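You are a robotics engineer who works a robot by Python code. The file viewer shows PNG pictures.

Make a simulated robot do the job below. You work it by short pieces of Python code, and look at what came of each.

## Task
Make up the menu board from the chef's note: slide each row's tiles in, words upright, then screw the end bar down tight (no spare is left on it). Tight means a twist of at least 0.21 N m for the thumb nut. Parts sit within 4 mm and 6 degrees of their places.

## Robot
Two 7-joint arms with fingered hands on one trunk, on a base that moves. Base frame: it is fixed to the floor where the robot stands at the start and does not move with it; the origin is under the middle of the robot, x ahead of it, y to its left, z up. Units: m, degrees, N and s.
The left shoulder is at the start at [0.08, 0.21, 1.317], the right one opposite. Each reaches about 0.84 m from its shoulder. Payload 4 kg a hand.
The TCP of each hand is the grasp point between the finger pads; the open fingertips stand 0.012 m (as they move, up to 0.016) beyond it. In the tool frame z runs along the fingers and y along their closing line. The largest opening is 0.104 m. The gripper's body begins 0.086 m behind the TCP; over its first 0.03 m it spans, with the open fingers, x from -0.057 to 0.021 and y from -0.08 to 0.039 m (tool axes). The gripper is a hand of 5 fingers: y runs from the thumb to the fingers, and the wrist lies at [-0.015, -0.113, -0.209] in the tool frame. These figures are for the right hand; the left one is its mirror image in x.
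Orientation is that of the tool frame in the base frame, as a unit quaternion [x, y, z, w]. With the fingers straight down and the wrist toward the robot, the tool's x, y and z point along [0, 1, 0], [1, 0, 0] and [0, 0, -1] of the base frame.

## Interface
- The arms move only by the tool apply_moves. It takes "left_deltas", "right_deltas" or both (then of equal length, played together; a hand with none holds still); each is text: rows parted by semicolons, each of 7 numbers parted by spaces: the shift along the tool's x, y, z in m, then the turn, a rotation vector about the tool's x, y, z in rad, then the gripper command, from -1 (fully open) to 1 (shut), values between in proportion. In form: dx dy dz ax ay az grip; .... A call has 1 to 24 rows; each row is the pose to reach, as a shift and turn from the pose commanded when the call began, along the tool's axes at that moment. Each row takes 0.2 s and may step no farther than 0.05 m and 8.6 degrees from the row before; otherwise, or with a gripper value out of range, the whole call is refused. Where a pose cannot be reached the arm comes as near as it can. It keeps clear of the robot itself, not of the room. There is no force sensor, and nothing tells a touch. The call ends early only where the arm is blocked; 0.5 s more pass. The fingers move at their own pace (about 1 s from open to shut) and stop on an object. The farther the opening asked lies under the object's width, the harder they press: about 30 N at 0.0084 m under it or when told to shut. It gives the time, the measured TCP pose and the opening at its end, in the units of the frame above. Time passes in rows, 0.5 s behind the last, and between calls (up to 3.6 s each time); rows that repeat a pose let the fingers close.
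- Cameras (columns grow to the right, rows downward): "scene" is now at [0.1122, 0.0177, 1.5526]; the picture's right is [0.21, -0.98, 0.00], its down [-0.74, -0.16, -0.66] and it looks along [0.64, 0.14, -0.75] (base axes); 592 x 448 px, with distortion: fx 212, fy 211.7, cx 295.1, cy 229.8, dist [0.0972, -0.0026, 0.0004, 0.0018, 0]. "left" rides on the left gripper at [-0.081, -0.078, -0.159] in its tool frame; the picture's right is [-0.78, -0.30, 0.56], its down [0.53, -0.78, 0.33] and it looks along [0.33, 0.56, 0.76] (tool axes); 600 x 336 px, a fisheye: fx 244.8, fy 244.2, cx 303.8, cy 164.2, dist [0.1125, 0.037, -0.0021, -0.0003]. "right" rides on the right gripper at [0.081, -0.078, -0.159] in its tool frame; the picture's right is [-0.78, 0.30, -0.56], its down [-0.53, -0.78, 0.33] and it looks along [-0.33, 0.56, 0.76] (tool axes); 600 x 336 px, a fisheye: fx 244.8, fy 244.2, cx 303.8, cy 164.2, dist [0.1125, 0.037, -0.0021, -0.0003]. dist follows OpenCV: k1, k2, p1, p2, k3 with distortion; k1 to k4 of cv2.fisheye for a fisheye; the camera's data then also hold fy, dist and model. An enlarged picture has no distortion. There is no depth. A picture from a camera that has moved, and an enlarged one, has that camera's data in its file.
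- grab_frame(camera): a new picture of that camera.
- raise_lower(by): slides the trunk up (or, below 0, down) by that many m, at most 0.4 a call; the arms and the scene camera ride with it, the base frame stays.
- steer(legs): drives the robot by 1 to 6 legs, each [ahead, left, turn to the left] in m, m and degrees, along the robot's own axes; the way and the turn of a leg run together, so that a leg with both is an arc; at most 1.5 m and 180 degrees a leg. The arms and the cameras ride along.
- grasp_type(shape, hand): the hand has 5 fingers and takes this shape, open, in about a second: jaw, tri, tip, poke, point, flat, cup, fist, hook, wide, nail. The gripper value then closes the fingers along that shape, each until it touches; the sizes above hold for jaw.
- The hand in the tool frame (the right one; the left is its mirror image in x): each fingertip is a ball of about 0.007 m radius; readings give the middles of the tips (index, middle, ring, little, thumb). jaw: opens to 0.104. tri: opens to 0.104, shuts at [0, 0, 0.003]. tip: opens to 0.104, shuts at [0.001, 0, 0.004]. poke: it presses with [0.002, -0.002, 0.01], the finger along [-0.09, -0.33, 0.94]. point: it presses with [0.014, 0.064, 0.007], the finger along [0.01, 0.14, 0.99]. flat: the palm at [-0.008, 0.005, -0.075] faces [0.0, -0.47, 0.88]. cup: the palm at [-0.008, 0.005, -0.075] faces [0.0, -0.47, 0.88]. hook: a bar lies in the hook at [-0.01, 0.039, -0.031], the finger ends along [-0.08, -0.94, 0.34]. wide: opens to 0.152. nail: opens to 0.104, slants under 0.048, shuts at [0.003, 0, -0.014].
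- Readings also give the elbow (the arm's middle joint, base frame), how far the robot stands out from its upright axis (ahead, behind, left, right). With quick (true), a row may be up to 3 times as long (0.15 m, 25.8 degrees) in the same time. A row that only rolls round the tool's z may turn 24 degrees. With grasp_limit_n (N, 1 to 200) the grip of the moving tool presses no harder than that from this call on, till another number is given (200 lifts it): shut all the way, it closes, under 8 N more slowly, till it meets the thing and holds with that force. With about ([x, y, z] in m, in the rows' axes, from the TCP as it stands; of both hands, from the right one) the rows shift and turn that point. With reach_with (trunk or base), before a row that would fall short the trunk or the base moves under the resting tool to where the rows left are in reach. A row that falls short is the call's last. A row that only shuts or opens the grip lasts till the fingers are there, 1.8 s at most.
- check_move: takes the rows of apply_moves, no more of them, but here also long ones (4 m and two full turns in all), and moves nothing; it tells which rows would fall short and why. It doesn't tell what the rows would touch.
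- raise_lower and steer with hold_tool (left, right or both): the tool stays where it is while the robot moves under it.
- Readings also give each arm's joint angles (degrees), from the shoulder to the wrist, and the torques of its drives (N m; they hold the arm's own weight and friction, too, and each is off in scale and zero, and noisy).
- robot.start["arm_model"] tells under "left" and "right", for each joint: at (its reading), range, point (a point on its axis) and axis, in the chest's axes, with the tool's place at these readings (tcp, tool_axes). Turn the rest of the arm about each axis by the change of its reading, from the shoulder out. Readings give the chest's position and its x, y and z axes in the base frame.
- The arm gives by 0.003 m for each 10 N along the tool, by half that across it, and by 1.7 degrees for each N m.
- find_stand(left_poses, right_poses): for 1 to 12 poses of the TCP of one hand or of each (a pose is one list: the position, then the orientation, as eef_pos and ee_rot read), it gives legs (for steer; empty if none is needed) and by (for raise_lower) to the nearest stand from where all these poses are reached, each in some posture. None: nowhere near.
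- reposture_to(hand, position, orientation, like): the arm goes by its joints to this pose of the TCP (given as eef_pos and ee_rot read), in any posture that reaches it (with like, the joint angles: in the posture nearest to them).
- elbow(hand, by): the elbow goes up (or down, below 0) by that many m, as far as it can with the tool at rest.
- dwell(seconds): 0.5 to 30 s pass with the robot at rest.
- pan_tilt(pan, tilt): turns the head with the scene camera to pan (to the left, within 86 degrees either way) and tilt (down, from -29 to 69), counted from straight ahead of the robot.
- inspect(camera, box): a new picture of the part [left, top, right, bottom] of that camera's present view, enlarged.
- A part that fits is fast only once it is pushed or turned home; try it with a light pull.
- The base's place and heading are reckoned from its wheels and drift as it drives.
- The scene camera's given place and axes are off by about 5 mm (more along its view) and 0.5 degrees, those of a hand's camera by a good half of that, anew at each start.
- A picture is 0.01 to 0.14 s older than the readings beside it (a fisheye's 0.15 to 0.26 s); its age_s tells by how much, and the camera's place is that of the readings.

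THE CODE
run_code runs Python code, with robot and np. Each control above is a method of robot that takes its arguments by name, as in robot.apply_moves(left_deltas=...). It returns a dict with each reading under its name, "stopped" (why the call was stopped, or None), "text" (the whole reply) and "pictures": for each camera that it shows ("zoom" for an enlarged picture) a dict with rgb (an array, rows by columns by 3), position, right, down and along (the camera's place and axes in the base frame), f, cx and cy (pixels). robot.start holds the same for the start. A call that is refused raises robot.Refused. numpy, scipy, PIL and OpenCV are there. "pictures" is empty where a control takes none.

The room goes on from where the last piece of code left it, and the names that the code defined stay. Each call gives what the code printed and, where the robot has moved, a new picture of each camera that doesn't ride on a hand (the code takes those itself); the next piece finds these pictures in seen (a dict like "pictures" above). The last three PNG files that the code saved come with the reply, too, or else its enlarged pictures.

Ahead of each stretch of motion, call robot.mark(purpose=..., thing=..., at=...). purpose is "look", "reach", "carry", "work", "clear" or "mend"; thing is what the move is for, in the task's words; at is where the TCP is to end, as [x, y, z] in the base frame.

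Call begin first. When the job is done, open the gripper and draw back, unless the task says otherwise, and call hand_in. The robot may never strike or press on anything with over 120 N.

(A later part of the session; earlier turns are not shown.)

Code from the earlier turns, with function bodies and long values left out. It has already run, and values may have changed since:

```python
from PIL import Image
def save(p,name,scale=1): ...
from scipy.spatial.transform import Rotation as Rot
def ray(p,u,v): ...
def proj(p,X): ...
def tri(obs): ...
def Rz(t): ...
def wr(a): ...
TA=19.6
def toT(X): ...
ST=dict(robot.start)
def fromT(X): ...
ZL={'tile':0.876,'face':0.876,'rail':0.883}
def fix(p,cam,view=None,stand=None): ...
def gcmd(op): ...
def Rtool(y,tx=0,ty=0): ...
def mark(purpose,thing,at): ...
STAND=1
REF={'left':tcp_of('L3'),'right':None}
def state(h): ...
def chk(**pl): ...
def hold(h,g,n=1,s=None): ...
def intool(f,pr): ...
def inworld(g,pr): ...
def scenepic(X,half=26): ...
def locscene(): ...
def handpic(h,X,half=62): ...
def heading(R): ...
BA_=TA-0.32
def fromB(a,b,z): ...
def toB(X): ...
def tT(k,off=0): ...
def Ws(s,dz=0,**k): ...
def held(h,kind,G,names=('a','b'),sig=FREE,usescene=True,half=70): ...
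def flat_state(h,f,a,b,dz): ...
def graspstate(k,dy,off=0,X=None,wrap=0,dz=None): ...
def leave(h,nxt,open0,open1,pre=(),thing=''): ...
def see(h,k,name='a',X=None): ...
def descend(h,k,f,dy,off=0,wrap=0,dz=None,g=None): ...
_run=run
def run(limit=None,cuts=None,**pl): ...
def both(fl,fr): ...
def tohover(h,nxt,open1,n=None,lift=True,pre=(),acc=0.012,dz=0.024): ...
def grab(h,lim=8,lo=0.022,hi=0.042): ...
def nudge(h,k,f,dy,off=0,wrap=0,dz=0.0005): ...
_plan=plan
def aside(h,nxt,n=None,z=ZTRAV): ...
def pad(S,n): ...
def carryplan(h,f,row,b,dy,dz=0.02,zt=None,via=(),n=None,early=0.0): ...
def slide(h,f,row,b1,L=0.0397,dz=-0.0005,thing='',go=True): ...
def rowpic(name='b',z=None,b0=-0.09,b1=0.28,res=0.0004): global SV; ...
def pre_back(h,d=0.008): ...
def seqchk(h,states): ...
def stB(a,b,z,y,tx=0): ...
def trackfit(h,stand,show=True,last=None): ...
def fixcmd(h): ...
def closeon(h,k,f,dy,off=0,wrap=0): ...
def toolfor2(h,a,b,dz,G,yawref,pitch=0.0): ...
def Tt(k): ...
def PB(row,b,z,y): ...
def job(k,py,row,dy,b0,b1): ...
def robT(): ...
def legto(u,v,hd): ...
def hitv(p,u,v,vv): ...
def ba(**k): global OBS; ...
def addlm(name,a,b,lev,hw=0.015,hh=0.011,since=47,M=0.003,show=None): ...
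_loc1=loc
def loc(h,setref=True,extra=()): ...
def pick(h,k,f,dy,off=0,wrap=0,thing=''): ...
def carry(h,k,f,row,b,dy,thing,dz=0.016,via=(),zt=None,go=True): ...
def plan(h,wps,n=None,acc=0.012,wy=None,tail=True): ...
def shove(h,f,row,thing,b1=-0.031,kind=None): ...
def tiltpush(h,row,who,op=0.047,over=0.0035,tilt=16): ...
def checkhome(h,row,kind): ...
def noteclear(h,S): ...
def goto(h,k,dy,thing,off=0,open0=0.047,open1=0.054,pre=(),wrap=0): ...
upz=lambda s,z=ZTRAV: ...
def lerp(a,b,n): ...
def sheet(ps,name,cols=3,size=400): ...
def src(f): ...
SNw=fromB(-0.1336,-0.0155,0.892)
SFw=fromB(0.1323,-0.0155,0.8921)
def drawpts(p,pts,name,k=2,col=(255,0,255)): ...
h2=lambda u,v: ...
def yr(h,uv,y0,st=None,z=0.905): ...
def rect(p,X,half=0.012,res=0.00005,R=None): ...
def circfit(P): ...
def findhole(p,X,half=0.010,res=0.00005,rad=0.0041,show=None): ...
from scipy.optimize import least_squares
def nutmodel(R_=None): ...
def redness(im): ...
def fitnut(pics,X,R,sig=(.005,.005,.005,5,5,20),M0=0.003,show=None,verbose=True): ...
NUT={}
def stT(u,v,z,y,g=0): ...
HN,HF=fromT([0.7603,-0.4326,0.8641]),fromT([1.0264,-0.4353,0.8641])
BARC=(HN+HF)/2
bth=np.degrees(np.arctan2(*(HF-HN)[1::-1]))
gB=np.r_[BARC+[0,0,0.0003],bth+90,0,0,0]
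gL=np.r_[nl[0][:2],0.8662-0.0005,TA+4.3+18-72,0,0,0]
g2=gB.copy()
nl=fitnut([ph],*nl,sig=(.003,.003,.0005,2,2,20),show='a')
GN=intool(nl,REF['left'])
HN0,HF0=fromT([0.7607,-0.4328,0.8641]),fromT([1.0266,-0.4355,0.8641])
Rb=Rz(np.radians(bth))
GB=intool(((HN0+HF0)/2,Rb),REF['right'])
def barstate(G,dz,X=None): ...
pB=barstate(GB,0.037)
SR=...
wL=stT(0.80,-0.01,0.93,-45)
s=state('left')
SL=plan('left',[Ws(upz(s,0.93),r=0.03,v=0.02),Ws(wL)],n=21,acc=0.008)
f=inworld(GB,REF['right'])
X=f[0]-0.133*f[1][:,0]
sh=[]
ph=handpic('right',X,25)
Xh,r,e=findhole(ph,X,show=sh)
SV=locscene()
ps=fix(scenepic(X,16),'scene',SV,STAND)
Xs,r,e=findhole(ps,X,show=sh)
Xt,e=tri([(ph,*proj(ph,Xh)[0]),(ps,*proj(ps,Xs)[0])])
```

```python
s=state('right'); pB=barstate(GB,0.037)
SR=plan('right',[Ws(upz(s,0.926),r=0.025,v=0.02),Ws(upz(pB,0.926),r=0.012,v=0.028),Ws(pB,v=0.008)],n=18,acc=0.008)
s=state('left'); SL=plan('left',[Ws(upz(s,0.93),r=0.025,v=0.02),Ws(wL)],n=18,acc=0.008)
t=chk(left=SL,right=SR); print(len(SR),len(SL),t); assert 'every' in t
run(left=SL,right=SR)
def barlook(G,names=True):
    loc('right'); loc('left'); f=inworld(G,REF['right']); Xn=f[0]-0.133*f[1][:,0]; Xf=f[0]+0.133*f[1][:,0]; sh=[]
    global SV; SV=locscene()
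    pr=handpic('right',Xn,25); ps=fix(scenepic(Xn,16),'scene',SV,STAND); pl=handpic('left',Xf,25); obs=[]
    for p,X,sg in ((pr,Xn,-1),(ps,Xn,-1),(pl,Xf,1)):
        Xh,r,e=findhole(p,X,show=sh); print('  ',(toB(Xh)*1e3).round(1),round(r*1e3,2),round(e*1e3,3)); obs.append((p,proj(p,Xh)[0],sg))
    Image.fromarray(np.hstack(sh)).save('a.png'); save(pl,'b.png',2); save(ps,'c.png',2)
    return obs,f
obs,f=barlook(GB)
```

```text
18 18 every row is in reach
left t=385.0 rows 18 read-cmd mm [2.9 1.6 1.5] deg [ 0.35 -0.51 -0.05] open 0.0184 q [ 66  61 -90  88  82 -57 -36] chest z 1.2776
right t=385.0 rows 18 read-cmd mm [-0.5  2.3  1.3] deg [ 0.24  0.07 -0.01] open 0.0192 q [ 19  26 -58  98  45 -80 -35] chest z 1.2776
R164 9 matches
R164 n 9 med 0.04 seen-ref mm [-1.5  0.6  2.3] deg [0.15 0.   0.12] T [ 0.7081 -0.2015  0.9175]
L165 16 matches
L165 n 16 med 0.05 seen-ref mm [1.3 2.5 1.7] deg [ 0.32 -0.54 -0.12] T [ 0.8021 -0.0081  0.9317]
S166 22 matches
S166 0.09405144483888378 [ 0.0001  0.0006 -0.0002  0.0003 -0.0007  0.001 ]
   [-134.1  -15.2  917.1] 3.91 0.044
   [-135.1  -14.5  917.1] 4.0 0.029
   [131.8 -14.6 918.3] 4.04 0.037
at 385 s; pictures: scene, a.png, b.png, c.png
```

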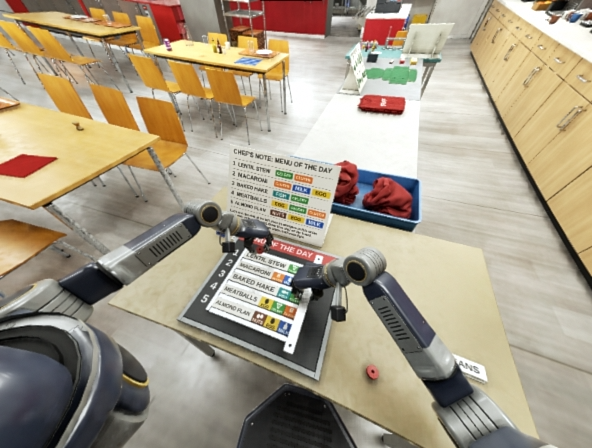

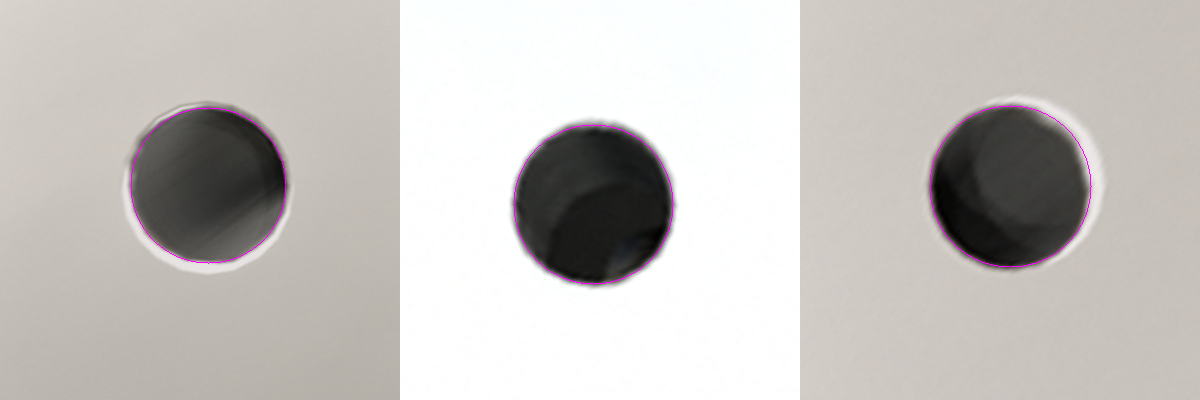

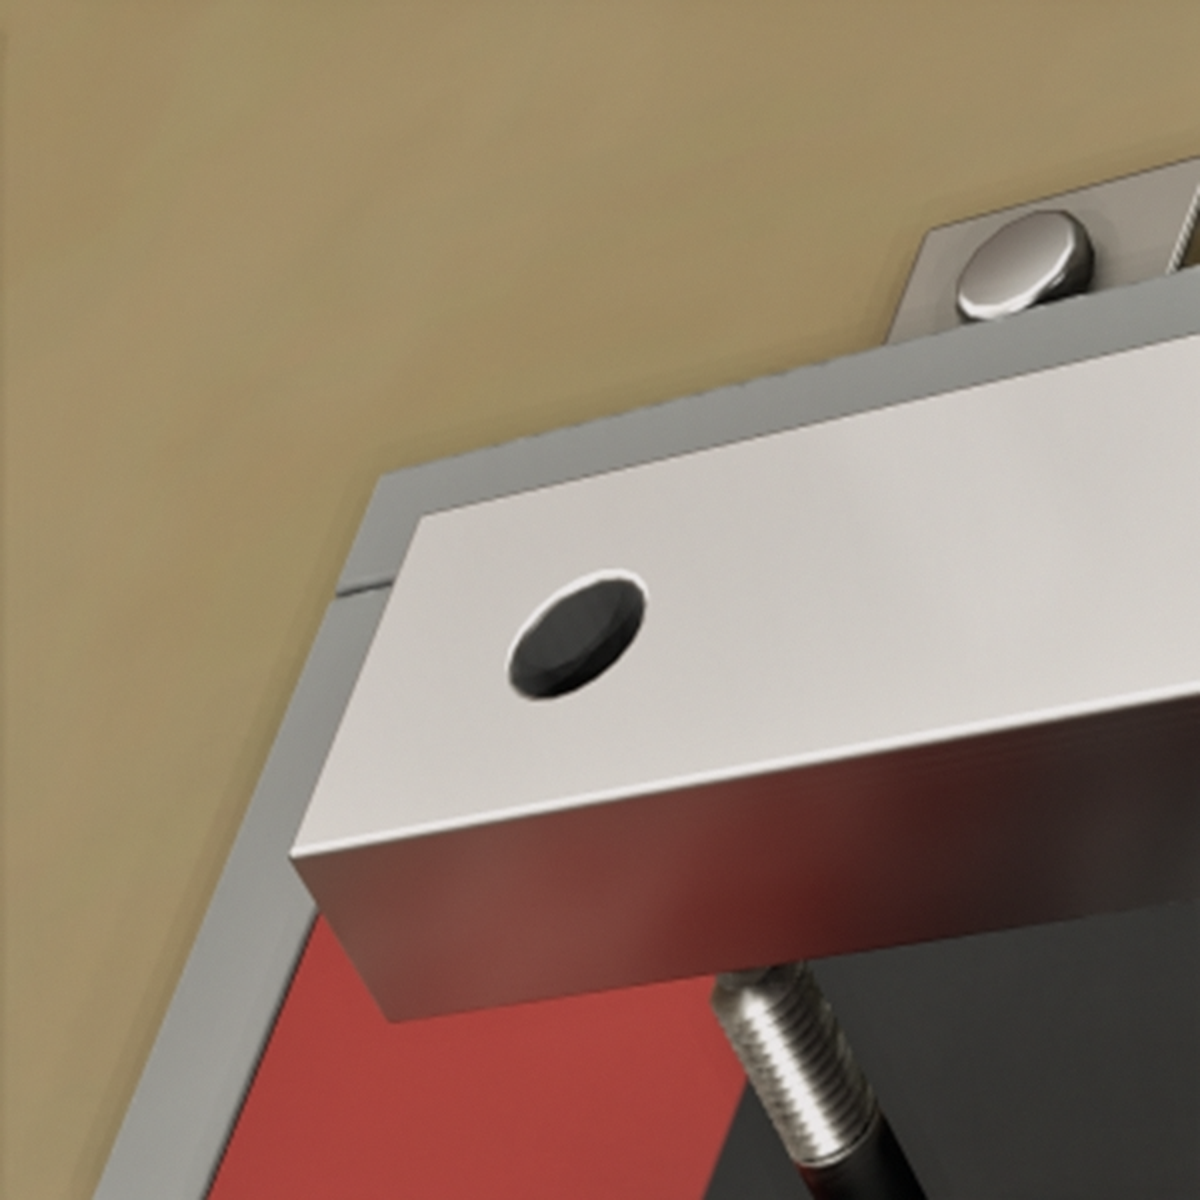

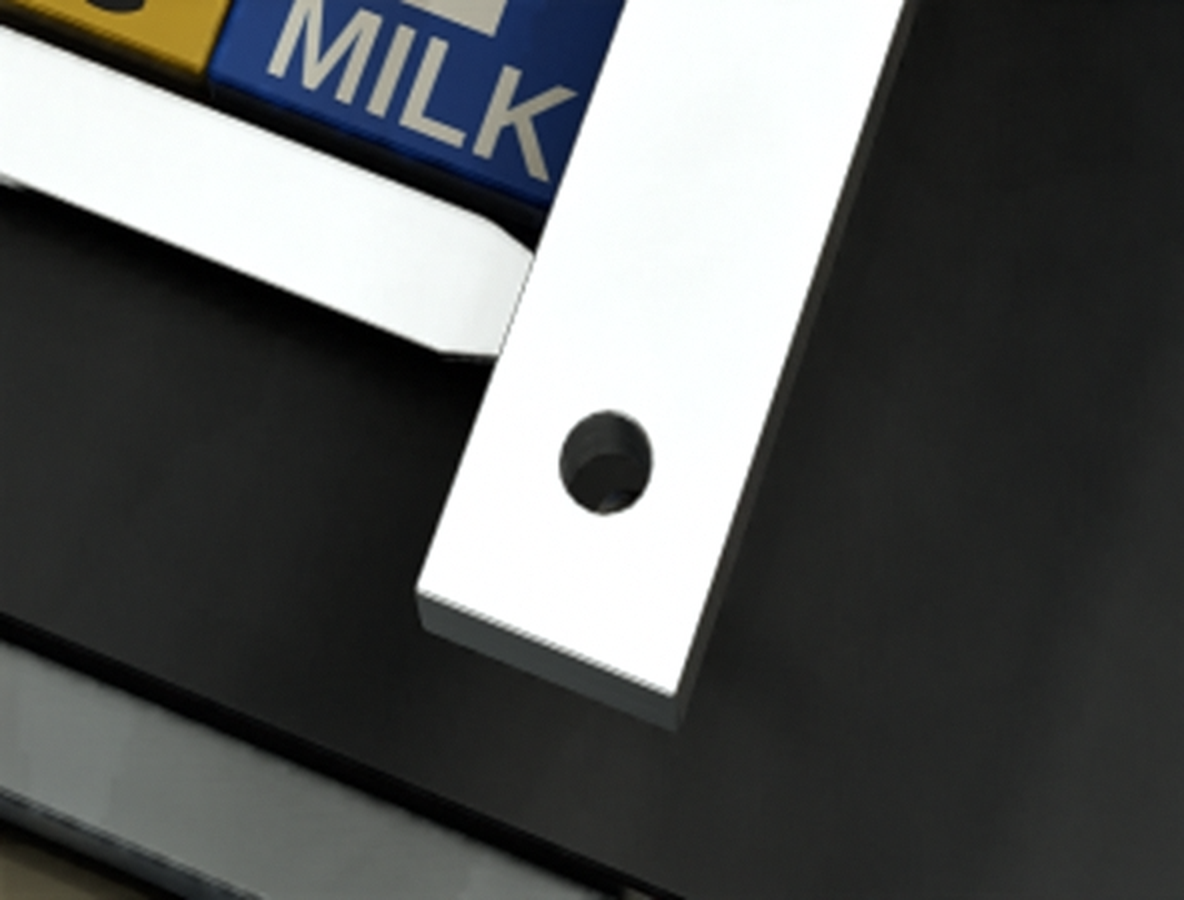

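```python
def barfit(obs,f):
    def ends(x): 
        R=Rot.from_rotvec([0,x[3],x[4]]).as_matrix(); R=Rz(np.radians(BA_))@R; c=f[0]+x[:3]; return c,R
    def res(x):
        c,R=ends(x); r=[]
        for p,uv,sg in obs:
            o,d=ray(p,*uv); X=c+sg*0.133*R[:,0]; e=(X-o)-d*((X-o)@d); r+=list(e/0.0003)
        return np.r_[r,x[:3]/[0.001,0.001,0.0006]]
    x=least_squares(res,np.zeros(5),x_scale=[1e-3]*3+[.01]*2).x; c,R=ends(x)
    print('near-stud',((toB(c-0.133*R[:,0])-toB(SNw))*1e3).round(2),'far-stud',((toB(c+0.133*R[:,0])-toB(SFw))*1e3).round(2),'res',abs(res(x)).max().round(2))
    return c,R
fb=barfit(obs,f); GB=intool(fb,REF['right']); print(GB[0]*1e3)
ph=handpic('left',REF['left'][0],50); n2=fitnut([ph],*inworld(GN,REF['left']),sig=(.003,.003,.002,4,4,20),show='a'); print(intool(n2,REF['left'])[0]*1e3,ST['left_fingertips'])
pr=handpic('right',SNw+[0,0,0.005],40); drawpts(pr,[SNw,fromB(-0.1336,-0.0155,0.8643)],'b')
```

```text
near-stud [-1.12  1.09 23.51] far-stud [-1.05  1.63 26.91] res 0.7
[-0.4163  0.7835  0.2784]
nut n 76 med mm 0.066 T [ 0.8034 -0.0059  0.9333] tilt [-0.5  0.1] phase T 8.5
[ 2.4576 -0.6389 -1.622 ] [[-0.009, 0.0137, 0.0042], [0.0088, 0.0163, 0.0042], [0.0249, -0.0053, -0.0656], [0.0368, -0.0053, -0.0699], [-0.0002, -0.0187, 0.0023]]
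at 385 s; pictures: a.png, b.png
```

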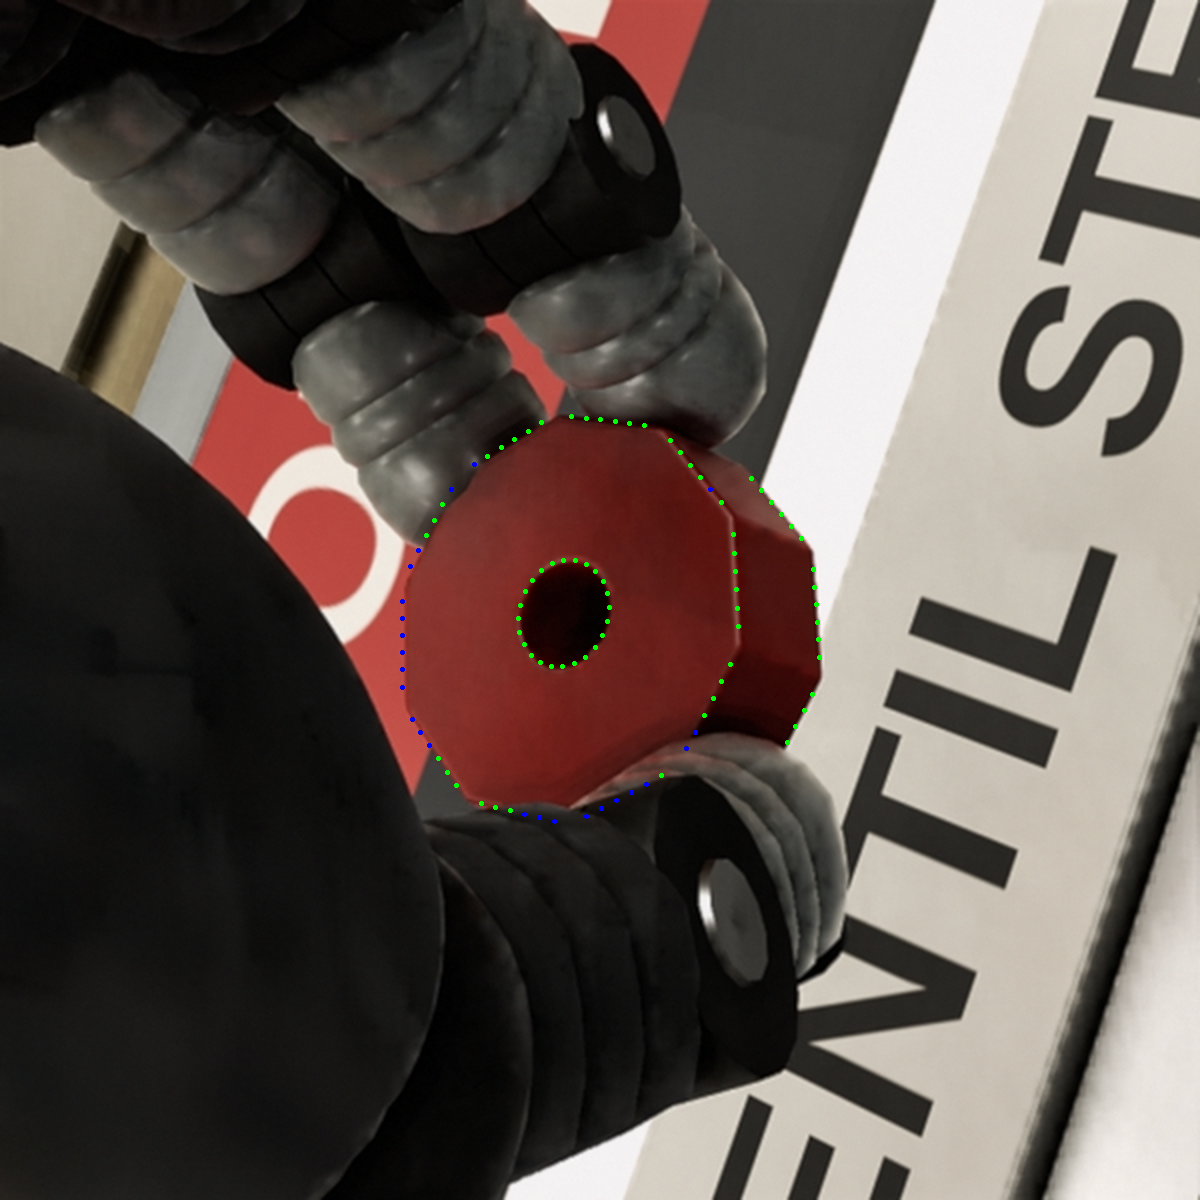

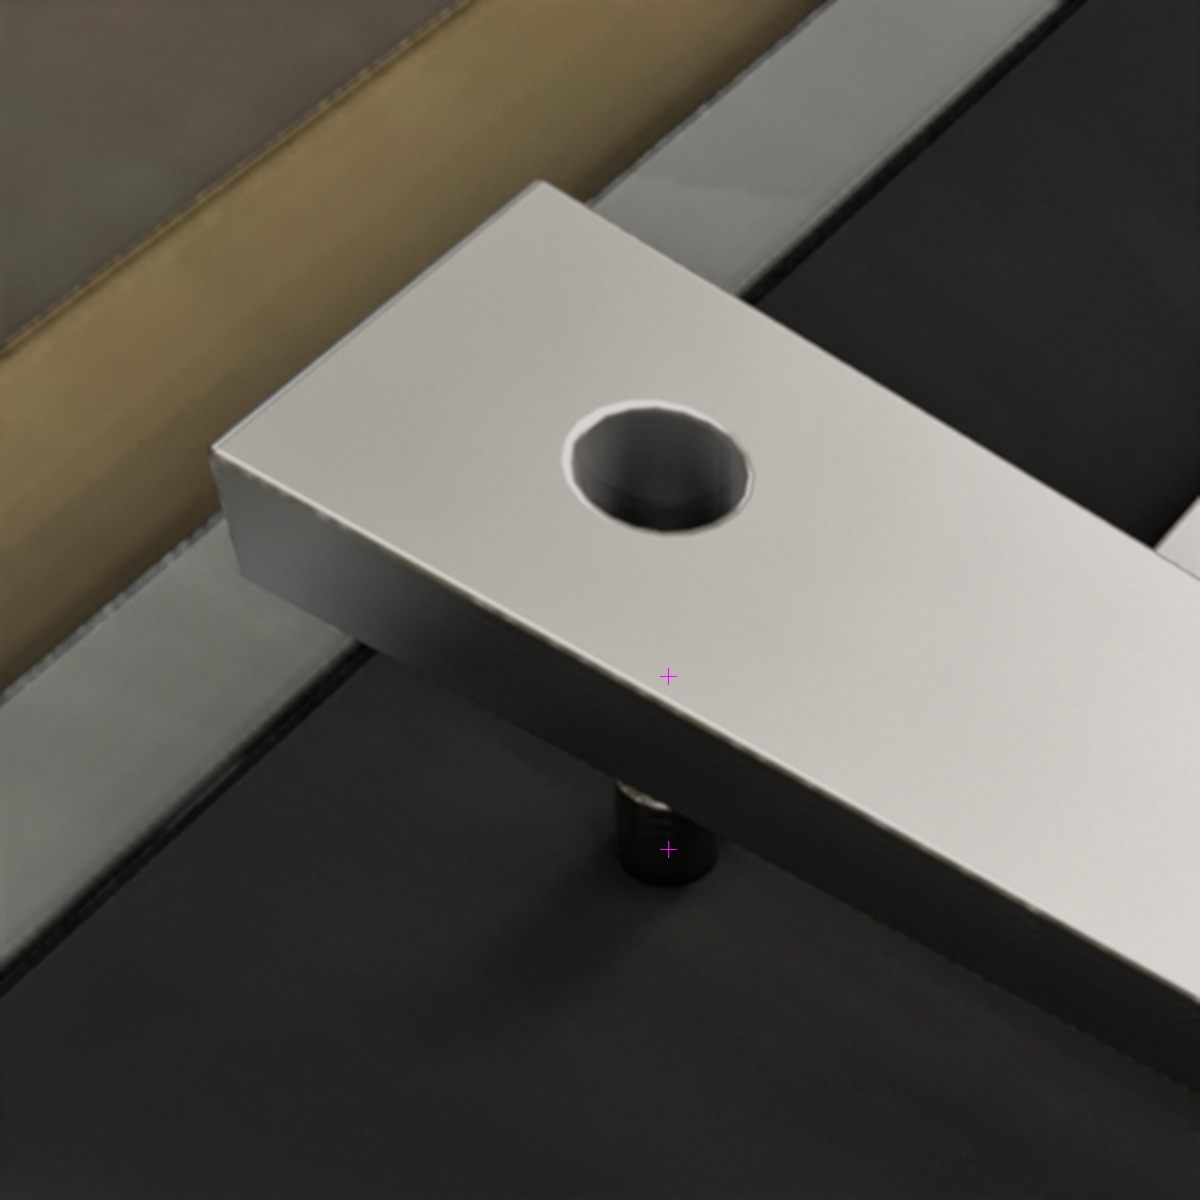

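```python
p1=barstate(GB,0.9015-0.8783); s=state('right')
SR=plan('right',[Ws(upz(p1,0.912),r=0.002,v=0.003),Ws(p1,v=0.003)],acc=0.003); t=chk(right=SR); print(len(SR),t); assert 'every' in t
mark('carry','end bar',p1[:3]); run(right=SR); print(ST['right_joint torques'],ST['right_fingertips'])
obs,f=barlook(GB); fb=barfit(obs,f); print(intool(fb,REF['right'])[0]*1e3)
```

```text
8 every row is in reach
right t=386.8 rows 8 read-cmd mm [ 1.1  0.8 -0.3] deg [ 0.09  0.06 -0.13] open 0.0192 q [ 20  24 -58  96  44 -78 -38] chest z 1.2776
[1.03, 7.83, 3.13, 5.77, 0.8, 0.93, 0.02] [[0.0087, 0.016, 0.004], [-0.0096, 0.0169, 0.0046], [-0.0257, -0.0054, -0.0648], [-0.0366, -0.0051, -0.069], [-0.0001, -0.0172, 0.0031]]
R167 9 matches
R167 n 9 med 0.07 seen-ref mm [0.8 1.  0.3] deg [ 0.17  0.02 -0.  ] T [ 0.7102 -0.2022  0.9021]
L168 15 matches
L168 n 15 med 0.06 seen-ref mm [ 0.4 -0.1  0.1] deg [-0.03 -0.04  0.01] T [ 0.8025 -0.0083  0.9318]
S169 23 matches
S169 0.08684395287949982 [ 0.0001  0.0007 -0.0003  0.0005 -0.0005  0.0009]
   [-133.   -14.4  900.1] 4.0 0.038
   [-133.   -15.8  900.1] 4.02 0.049
   [132.3 -13.8 903.6] 3.99 0.029
near-stud [0.71 0.08 9.23] far-stud [ 0.81  0.64 10.47] res 1.78
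[-0.1515  0.4869  0.2075]
at 387 s; pictures: scene, a.png, b.png, c.png
```

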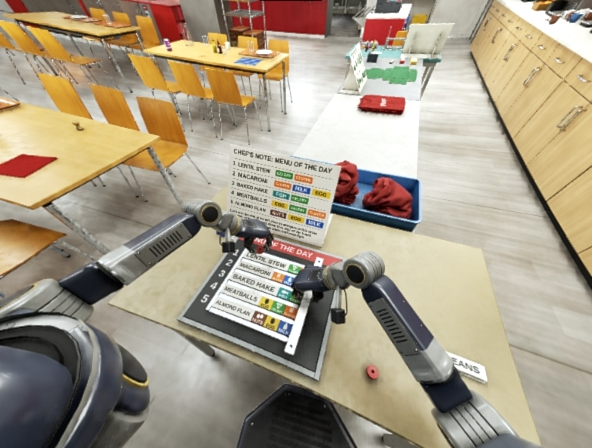

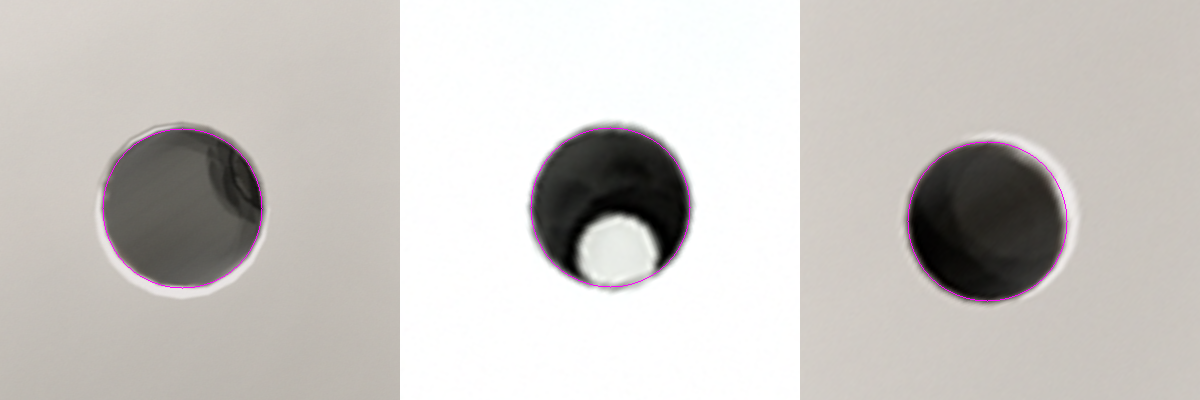

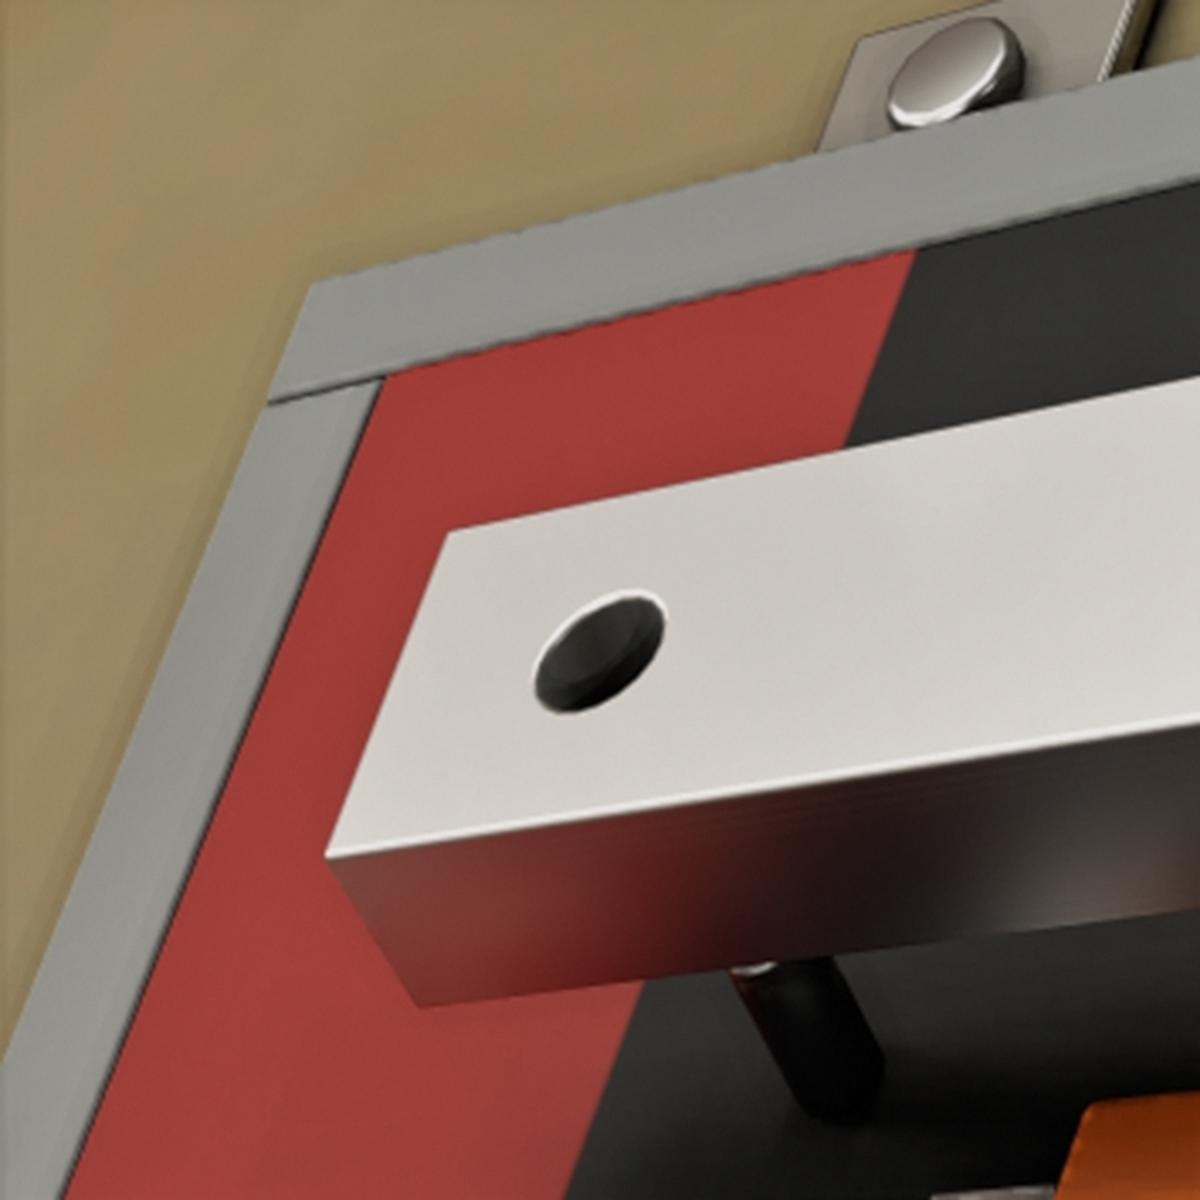

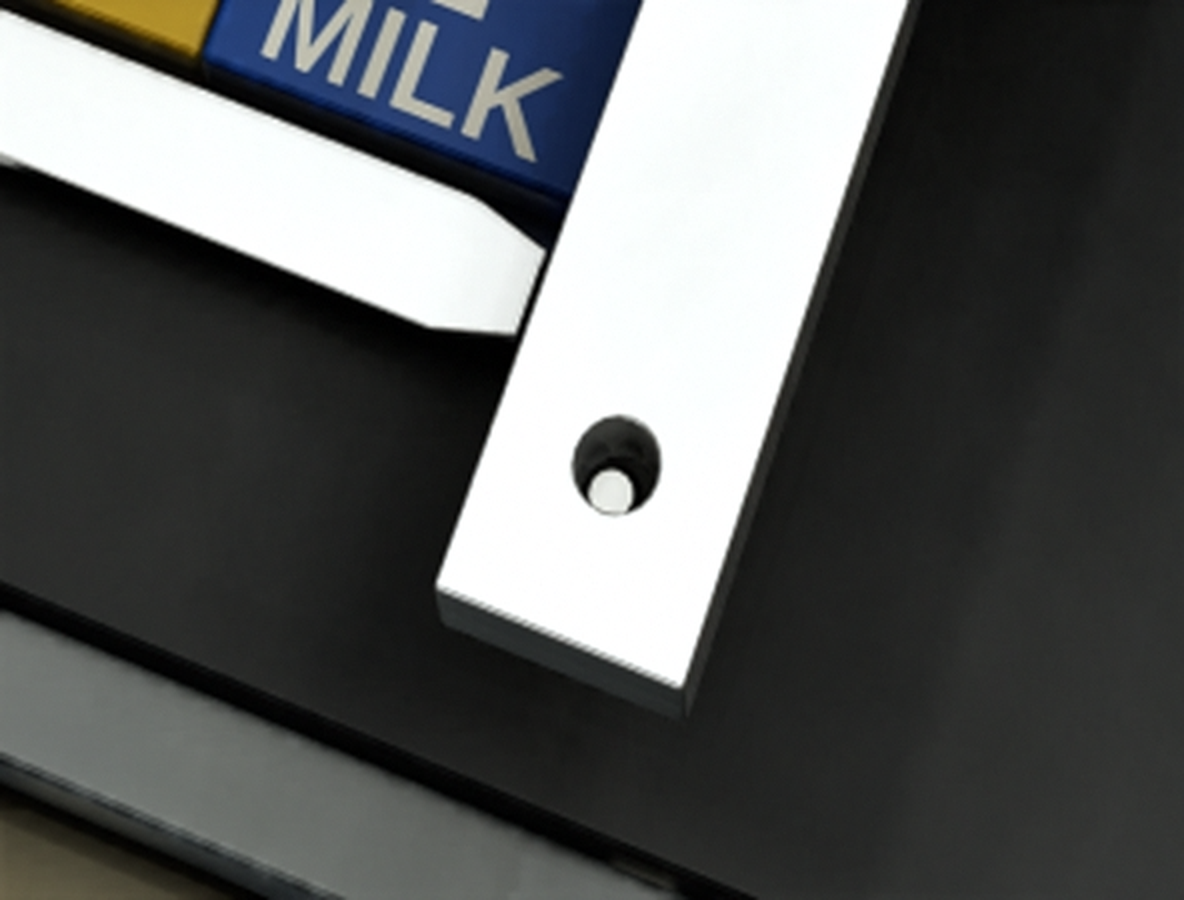

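```python
s=state('right'); p2=s.copy(); p2[2]=0.8872; p2[:3]+=Rz(np.radians(BA_))@np.array([-0.0004,-0.0005,0])
SR=plan('right',[Ws(p2,v=0.004)],acc=0.003)
SR=np.vstack([SR]+[hold('right',gcmd(o),1,s=p2) for o in (0.0195,0.024,0.034)]); t=chk(right=SR); print(len(SR),t); assert 'every' in t
mark('carry','end bar',p2[:3]); run(right=SR); print(ST['right_joint torques'],ST['right_fingertips'])
loc('right'); loc('left'); SV=locscene()
pr=handpic('right',SNw-[0,0,0.014],45); pl=handpic('left',SFw-[0,0,0.014],28); 
cn=lambda a:[fromB(a,-0.0155+k*0.01175,z) for k in(-1,1) for z in (0.8643,0.8783)]
drawpts(pr,cn(-0.1484)+[SNw],'a'); drawpts(pl,cn(0.147)+[SFw],'b')
```

```text
10 every row is in reach
right t=389.7 rows 10 read-cmd mm [ 1.8 -0.1 -1. ] deg [-0.08 -0.11  0.08] open 0.0379 q [ 21  22 -59  95  43 -77 -40] chest z 1.2776
[0.41, 6.4, 2.31, 3.63, 0.52, 0.58, 0.0] [[0.0096, 0.0277, 0.0037], [-0.0078, 0.0267, 0.004], [-0.0248, -0.0072, -0.0572], [-0.0378, -0.0084, -0.0624], [0.0001, -0.0244, 0.0038]]
R170 11 matches
R170 n 11 med 0.08 seen-ref mm [ 0.6 -1.3  0.7] deg [-0.05 -0.16 -0.08] T [ 0.7099 -0.2042  0.8879]
L171 17 matches
L171 n 17 med 0.05 seen-ref mm [ 0.4 -0.4  0.2] deg [-0.    0.02  0.03] T [ 0.8027 -0.0088  0.9321]
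S172 24 matches
S172 0.08537802852118034 [ 0.      0.0006 -0.0002  0.0004 -0.0006  0.0009]
at 390 s; pictures: scene, a.png, b.png
```

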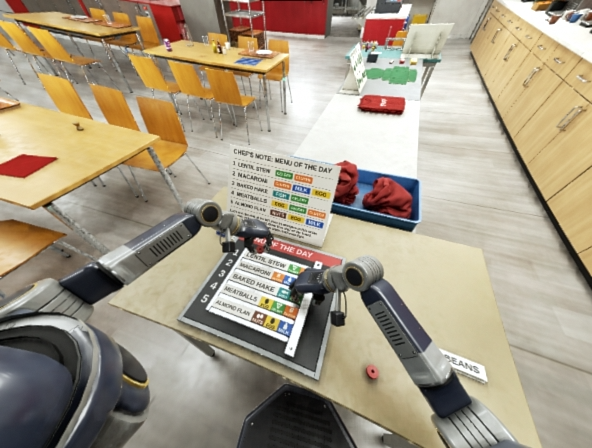

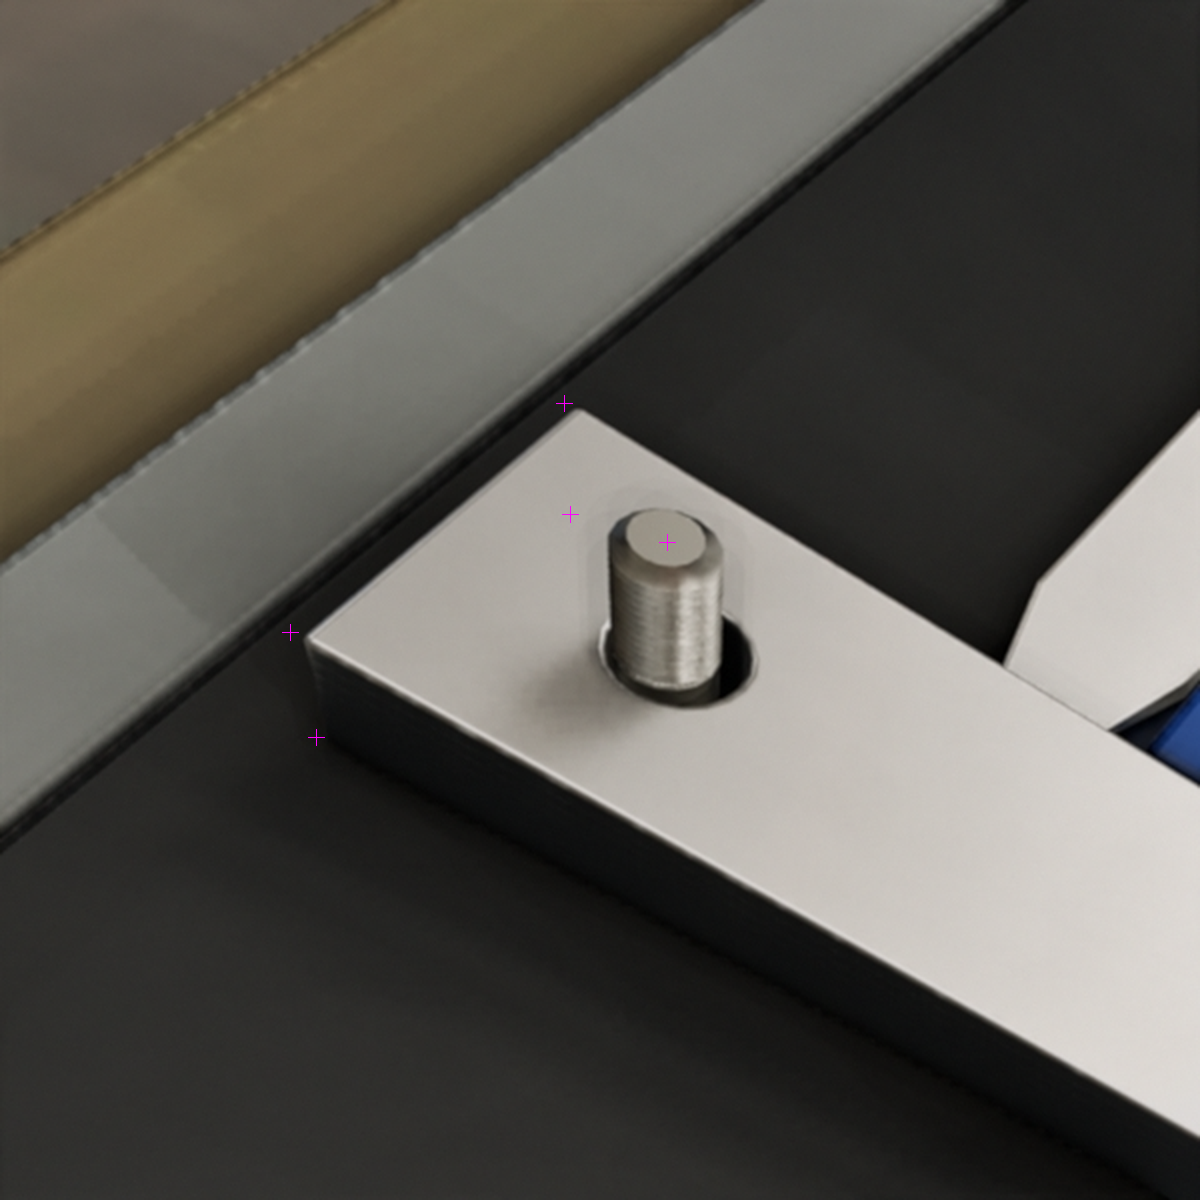

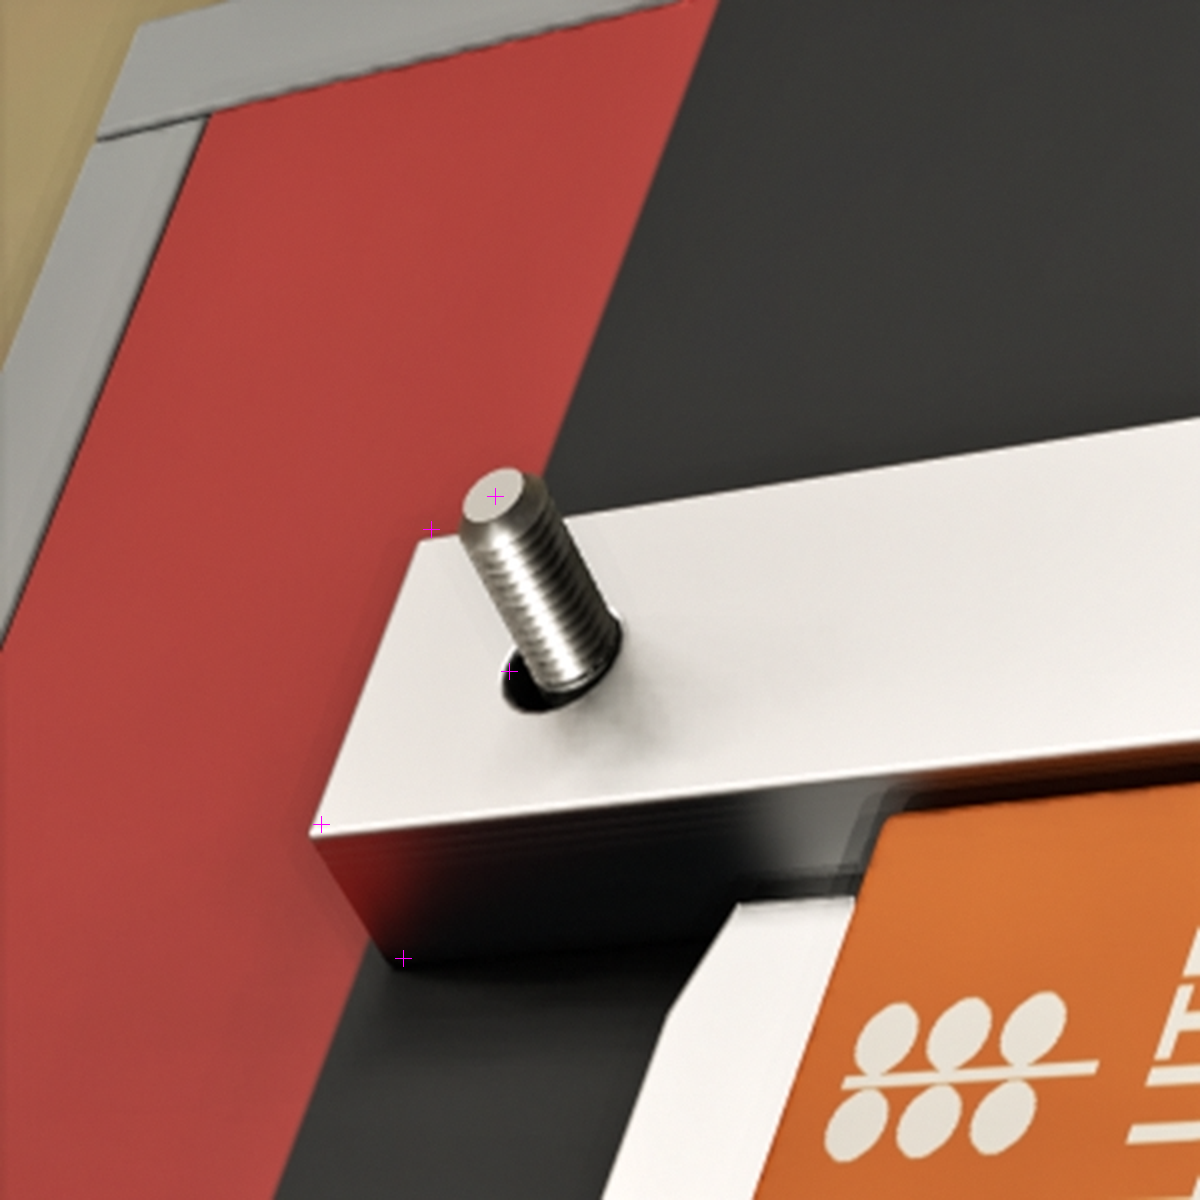

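```python
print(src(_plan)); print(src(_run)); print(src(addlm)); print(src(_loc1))
GN=intool(n2,REF['left']); GN=(np.array([0.0022,-0.0004,-0.0012]),GN[1])
def nutstate(h,G,X,ztop,yaw):
    R=Rtool(yaw); return np.r_[np.r_[X[:2],ztop]-R@G[0],yaw,0,0,0]
hL=nutstate('left',GN,SFw,0.913,TA+120)
gR=np.r_[NUT['R'][0][:2],0.8662-0.0003,TA+11.2+18+72,0,0,0]; gR[:3]-=Rtool(gR[3])[:,1]*0.0003
SL=plan('left',[Ws(upz(hL,0.93),r=0.01),Ws(hL,v=0.008)],acc=0.008)
SR=tohover('right',gR,0.042,n=len(SL),dz=0.024)
print(len(SL),len(SR),chk(left=SL,right=SR),noteclear('left',SL))
print(np.array([np.r_[toT(x[:3]),x[3]-TA,toT(y[:3])] for x,y in zip(SL,SR)]).round(3)[::2])
```

```text
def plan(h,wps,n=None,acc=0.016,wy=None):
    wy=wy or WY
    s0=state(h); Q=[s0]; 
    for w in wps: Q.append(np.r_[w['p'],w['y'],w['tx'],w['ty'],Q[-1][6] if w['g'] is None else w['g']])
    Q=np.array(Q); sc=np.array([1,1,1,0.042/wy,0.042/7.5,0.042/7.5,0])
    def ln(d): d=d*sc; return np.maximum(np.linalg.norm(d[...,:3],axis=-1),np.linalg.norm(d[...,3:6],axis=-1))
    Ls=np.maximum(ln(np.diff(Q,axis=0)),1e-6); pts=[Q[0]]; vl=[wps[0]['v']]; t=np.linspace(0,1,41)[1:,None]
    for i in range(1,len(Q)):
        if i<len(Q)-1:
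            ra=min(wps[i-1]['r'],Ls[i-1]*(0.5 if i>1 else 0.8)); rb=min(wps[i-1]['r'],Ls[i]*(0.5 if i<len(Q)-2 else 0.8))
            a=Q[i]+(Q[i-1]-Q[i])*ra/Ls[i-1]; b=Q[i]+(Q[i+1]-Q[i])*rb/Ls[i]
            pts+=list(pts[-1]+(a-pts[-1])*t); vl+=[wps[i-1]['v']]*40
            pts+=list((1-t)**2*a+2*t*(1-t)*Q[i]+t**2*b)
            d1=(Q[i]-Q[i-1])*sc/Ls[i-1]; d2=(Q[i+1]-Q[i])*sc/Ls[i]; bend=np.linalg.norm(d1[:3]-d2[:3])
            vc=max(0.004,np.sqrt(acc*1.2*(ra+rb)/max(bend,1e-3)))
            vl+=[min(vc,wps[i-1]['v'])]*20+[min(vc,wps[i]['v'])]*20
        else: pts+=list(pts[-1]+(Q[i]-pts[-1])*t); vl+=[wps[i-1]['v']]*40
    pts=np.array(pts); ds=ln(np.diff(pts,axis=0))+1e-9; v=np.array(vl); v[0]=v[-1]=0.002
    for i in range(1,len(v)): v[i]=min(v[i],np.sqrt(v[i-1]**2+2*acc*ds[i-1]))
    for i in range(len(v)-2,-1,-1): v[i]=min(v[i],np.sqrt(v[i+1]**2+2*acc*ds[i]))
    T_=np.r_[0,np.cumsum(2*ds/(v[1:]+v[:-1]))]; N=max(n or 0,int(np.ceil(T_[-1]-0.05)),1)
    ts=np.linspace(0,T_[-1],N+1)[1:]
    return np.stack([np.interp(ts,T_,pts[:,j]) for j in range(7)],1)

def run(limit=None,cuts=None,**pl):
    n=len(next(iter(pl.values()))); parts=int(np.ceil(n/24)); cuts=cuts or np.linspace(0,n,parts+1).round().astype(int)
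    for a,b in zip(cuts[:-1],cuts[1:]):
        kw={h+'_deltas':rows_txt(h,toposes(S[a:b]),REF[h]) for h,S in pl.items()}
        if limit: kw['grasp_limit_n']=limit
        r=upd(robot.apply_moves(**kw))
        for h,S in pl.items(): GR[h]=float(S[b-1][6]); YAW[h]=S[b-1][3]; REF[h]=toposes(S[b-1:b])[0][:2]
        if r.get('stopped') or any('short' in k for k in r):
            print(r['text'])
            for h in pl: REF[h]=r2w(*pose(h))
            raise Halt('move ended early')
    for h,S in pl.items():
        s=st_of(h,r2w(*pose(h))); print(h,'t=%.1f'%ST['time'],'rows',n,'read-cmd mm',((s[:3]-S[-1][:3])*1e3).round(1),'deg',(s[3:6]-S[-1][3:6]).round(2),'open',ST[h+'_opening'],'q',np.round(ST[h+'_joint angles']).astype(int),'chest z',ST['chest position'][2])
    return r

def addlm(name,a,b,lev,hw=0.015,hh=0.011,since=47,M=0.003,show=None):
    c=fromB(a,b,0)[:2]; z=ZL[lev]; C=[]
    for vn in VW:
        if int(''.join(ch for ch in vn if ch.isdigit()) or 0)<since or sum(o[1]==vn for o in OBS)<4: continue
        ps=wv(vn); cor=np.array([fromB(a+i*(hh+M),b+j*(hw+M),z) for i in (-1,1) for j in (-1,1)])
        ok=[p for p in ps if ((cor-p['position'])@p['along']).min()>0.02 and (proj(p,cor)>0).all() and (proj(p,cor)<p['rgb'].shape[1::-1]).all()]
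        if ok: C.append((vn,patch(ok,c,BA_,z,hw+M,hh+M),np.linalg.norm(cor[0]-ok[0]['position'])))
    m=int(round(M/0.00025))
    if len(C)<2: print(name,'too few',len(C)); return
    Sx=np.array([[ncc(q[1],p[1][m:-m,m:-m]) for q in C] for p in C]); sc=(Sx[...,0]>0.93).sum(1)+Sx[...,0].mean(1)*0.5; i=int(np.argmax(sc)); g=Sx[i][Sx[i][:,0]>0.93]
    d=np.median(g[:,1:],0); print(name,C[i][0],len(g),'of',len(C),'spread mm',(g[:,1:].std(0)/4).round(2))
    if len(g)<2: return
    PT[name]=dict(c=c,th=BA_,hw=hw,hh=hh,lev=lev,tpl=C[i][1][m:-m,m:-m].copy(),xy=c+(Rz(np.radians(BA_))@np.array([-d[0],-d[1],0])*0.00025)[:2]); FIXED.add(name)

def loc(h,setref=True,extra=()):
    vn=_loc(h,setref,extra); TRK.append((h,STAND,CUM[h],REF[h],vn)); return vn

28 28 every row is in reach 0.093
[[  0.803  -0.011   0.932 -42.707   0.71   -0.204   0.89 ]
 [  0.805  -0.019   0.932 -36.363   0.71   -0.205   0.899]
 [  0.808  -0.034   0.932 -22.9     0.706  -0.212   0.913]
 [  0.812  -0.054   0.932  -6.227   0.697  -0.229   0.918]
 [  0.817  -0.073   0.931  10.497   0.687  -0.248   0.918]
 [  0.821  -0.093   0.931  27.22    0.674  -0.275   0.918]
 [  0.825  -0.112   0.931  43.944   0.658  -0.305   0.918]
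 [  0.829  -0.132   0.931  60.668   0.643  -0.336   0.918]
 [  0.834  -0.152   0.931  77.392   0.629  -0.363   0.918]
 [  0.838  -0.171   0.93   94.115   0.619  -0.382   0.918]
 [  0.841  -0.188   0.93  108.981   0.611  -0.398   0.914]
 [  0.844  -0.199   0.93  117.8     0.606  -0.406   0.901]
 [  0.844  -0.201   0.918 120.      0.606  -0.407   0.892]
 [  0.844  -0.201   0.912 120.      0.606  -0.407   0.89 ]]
at 390 s; pictures: scene
```

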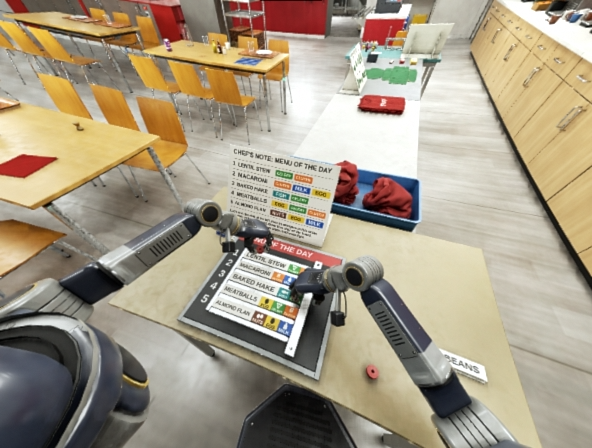

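```python
hL=nutstate('left',GN,SFw,0.914,TA+120)
SL=plan('left',[Ws(upz(hL,0.928),r=0.01),Ws(hL,v=0.008)],acc=0.008)
SR=pad(tohover('right',gR,0.042,n=17,dz=0.024),len(SL)); t=chk(left=SL,right=SR); print(len(SL),t); assert 'every' in t
mark('carry','thumb nut for the far stud',hL[:3]); run(cuts=[0,len(SL)-24,len(SL)] if len(SL)>24 else None,left=SL,right=SR)
loc('left'); loc('right')
ph=handpic('left',REF['left'][0],50); pr=handpic('right',REF['left'][0]-[0,0,0.01],22); save(pr,'b.png',2)
n2=fitnut([ph],*inworld(GN,REF['left']),sig=(.003,.003,.001,4,4,20),show='a'); print(intool(n2,REF['left'])[0]*1e3,ST['left_fingertips'],(toB(n2[0])-toB(SFw))*1e3)
save(robot.grab_frame(camera='left')['pictures']['left'],'c.png',2)
```

```text
28 every row is in reach
left t=397.4 rows 28 read-cmd mm [-1.3 -1.1 -1.6] deg [-0.04 -0.46  0.17] open 0.0183 q [ -17   70  -79   30   57 -113  158] chest z 1.2788
right t=397.4 rows 28 read-cmd mm [-1.2  1.3 -0.3] deg [-0.26 -0.11 -0.03] open 0.0396 q [   3  -13    8  120   41 -112  -90] chest z 1.2788
L173 14 matches
L173 n 14 med 0.04 seen-ref mm [-1.5 -2.  -1.8] deg [-0.18 -0.43  0.16] T [ 0.8422 -0.2027  0.911 ]
R174 19 matches
R174 n 19 med 0.07 seen-ref mm [-1.3  0.6 -0.6] deg [-0.3  -0.05 -0.02] T [ 0.6052 -0.406   0.8893]
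nut n 85 med mm 0.068 T [ 0.8406 -0.2049  0.9121] tilt [ 0.5 -1.1] phase T 26.6
[ 2.4598 -1.1474 -1.044 ] [[-0.009, 0.0137, 0.0042], [0.0092, 0.0159, 0.0041], [0.0249, -0.0053, -0.0656], [0.0368, -0.0053, -0.0699], [0.0001, -0.0197, 0.003]] [-1.9477 -2.1712 19.9549]
at 397 s; pictures: scene, b.png, a.png, c.png
```

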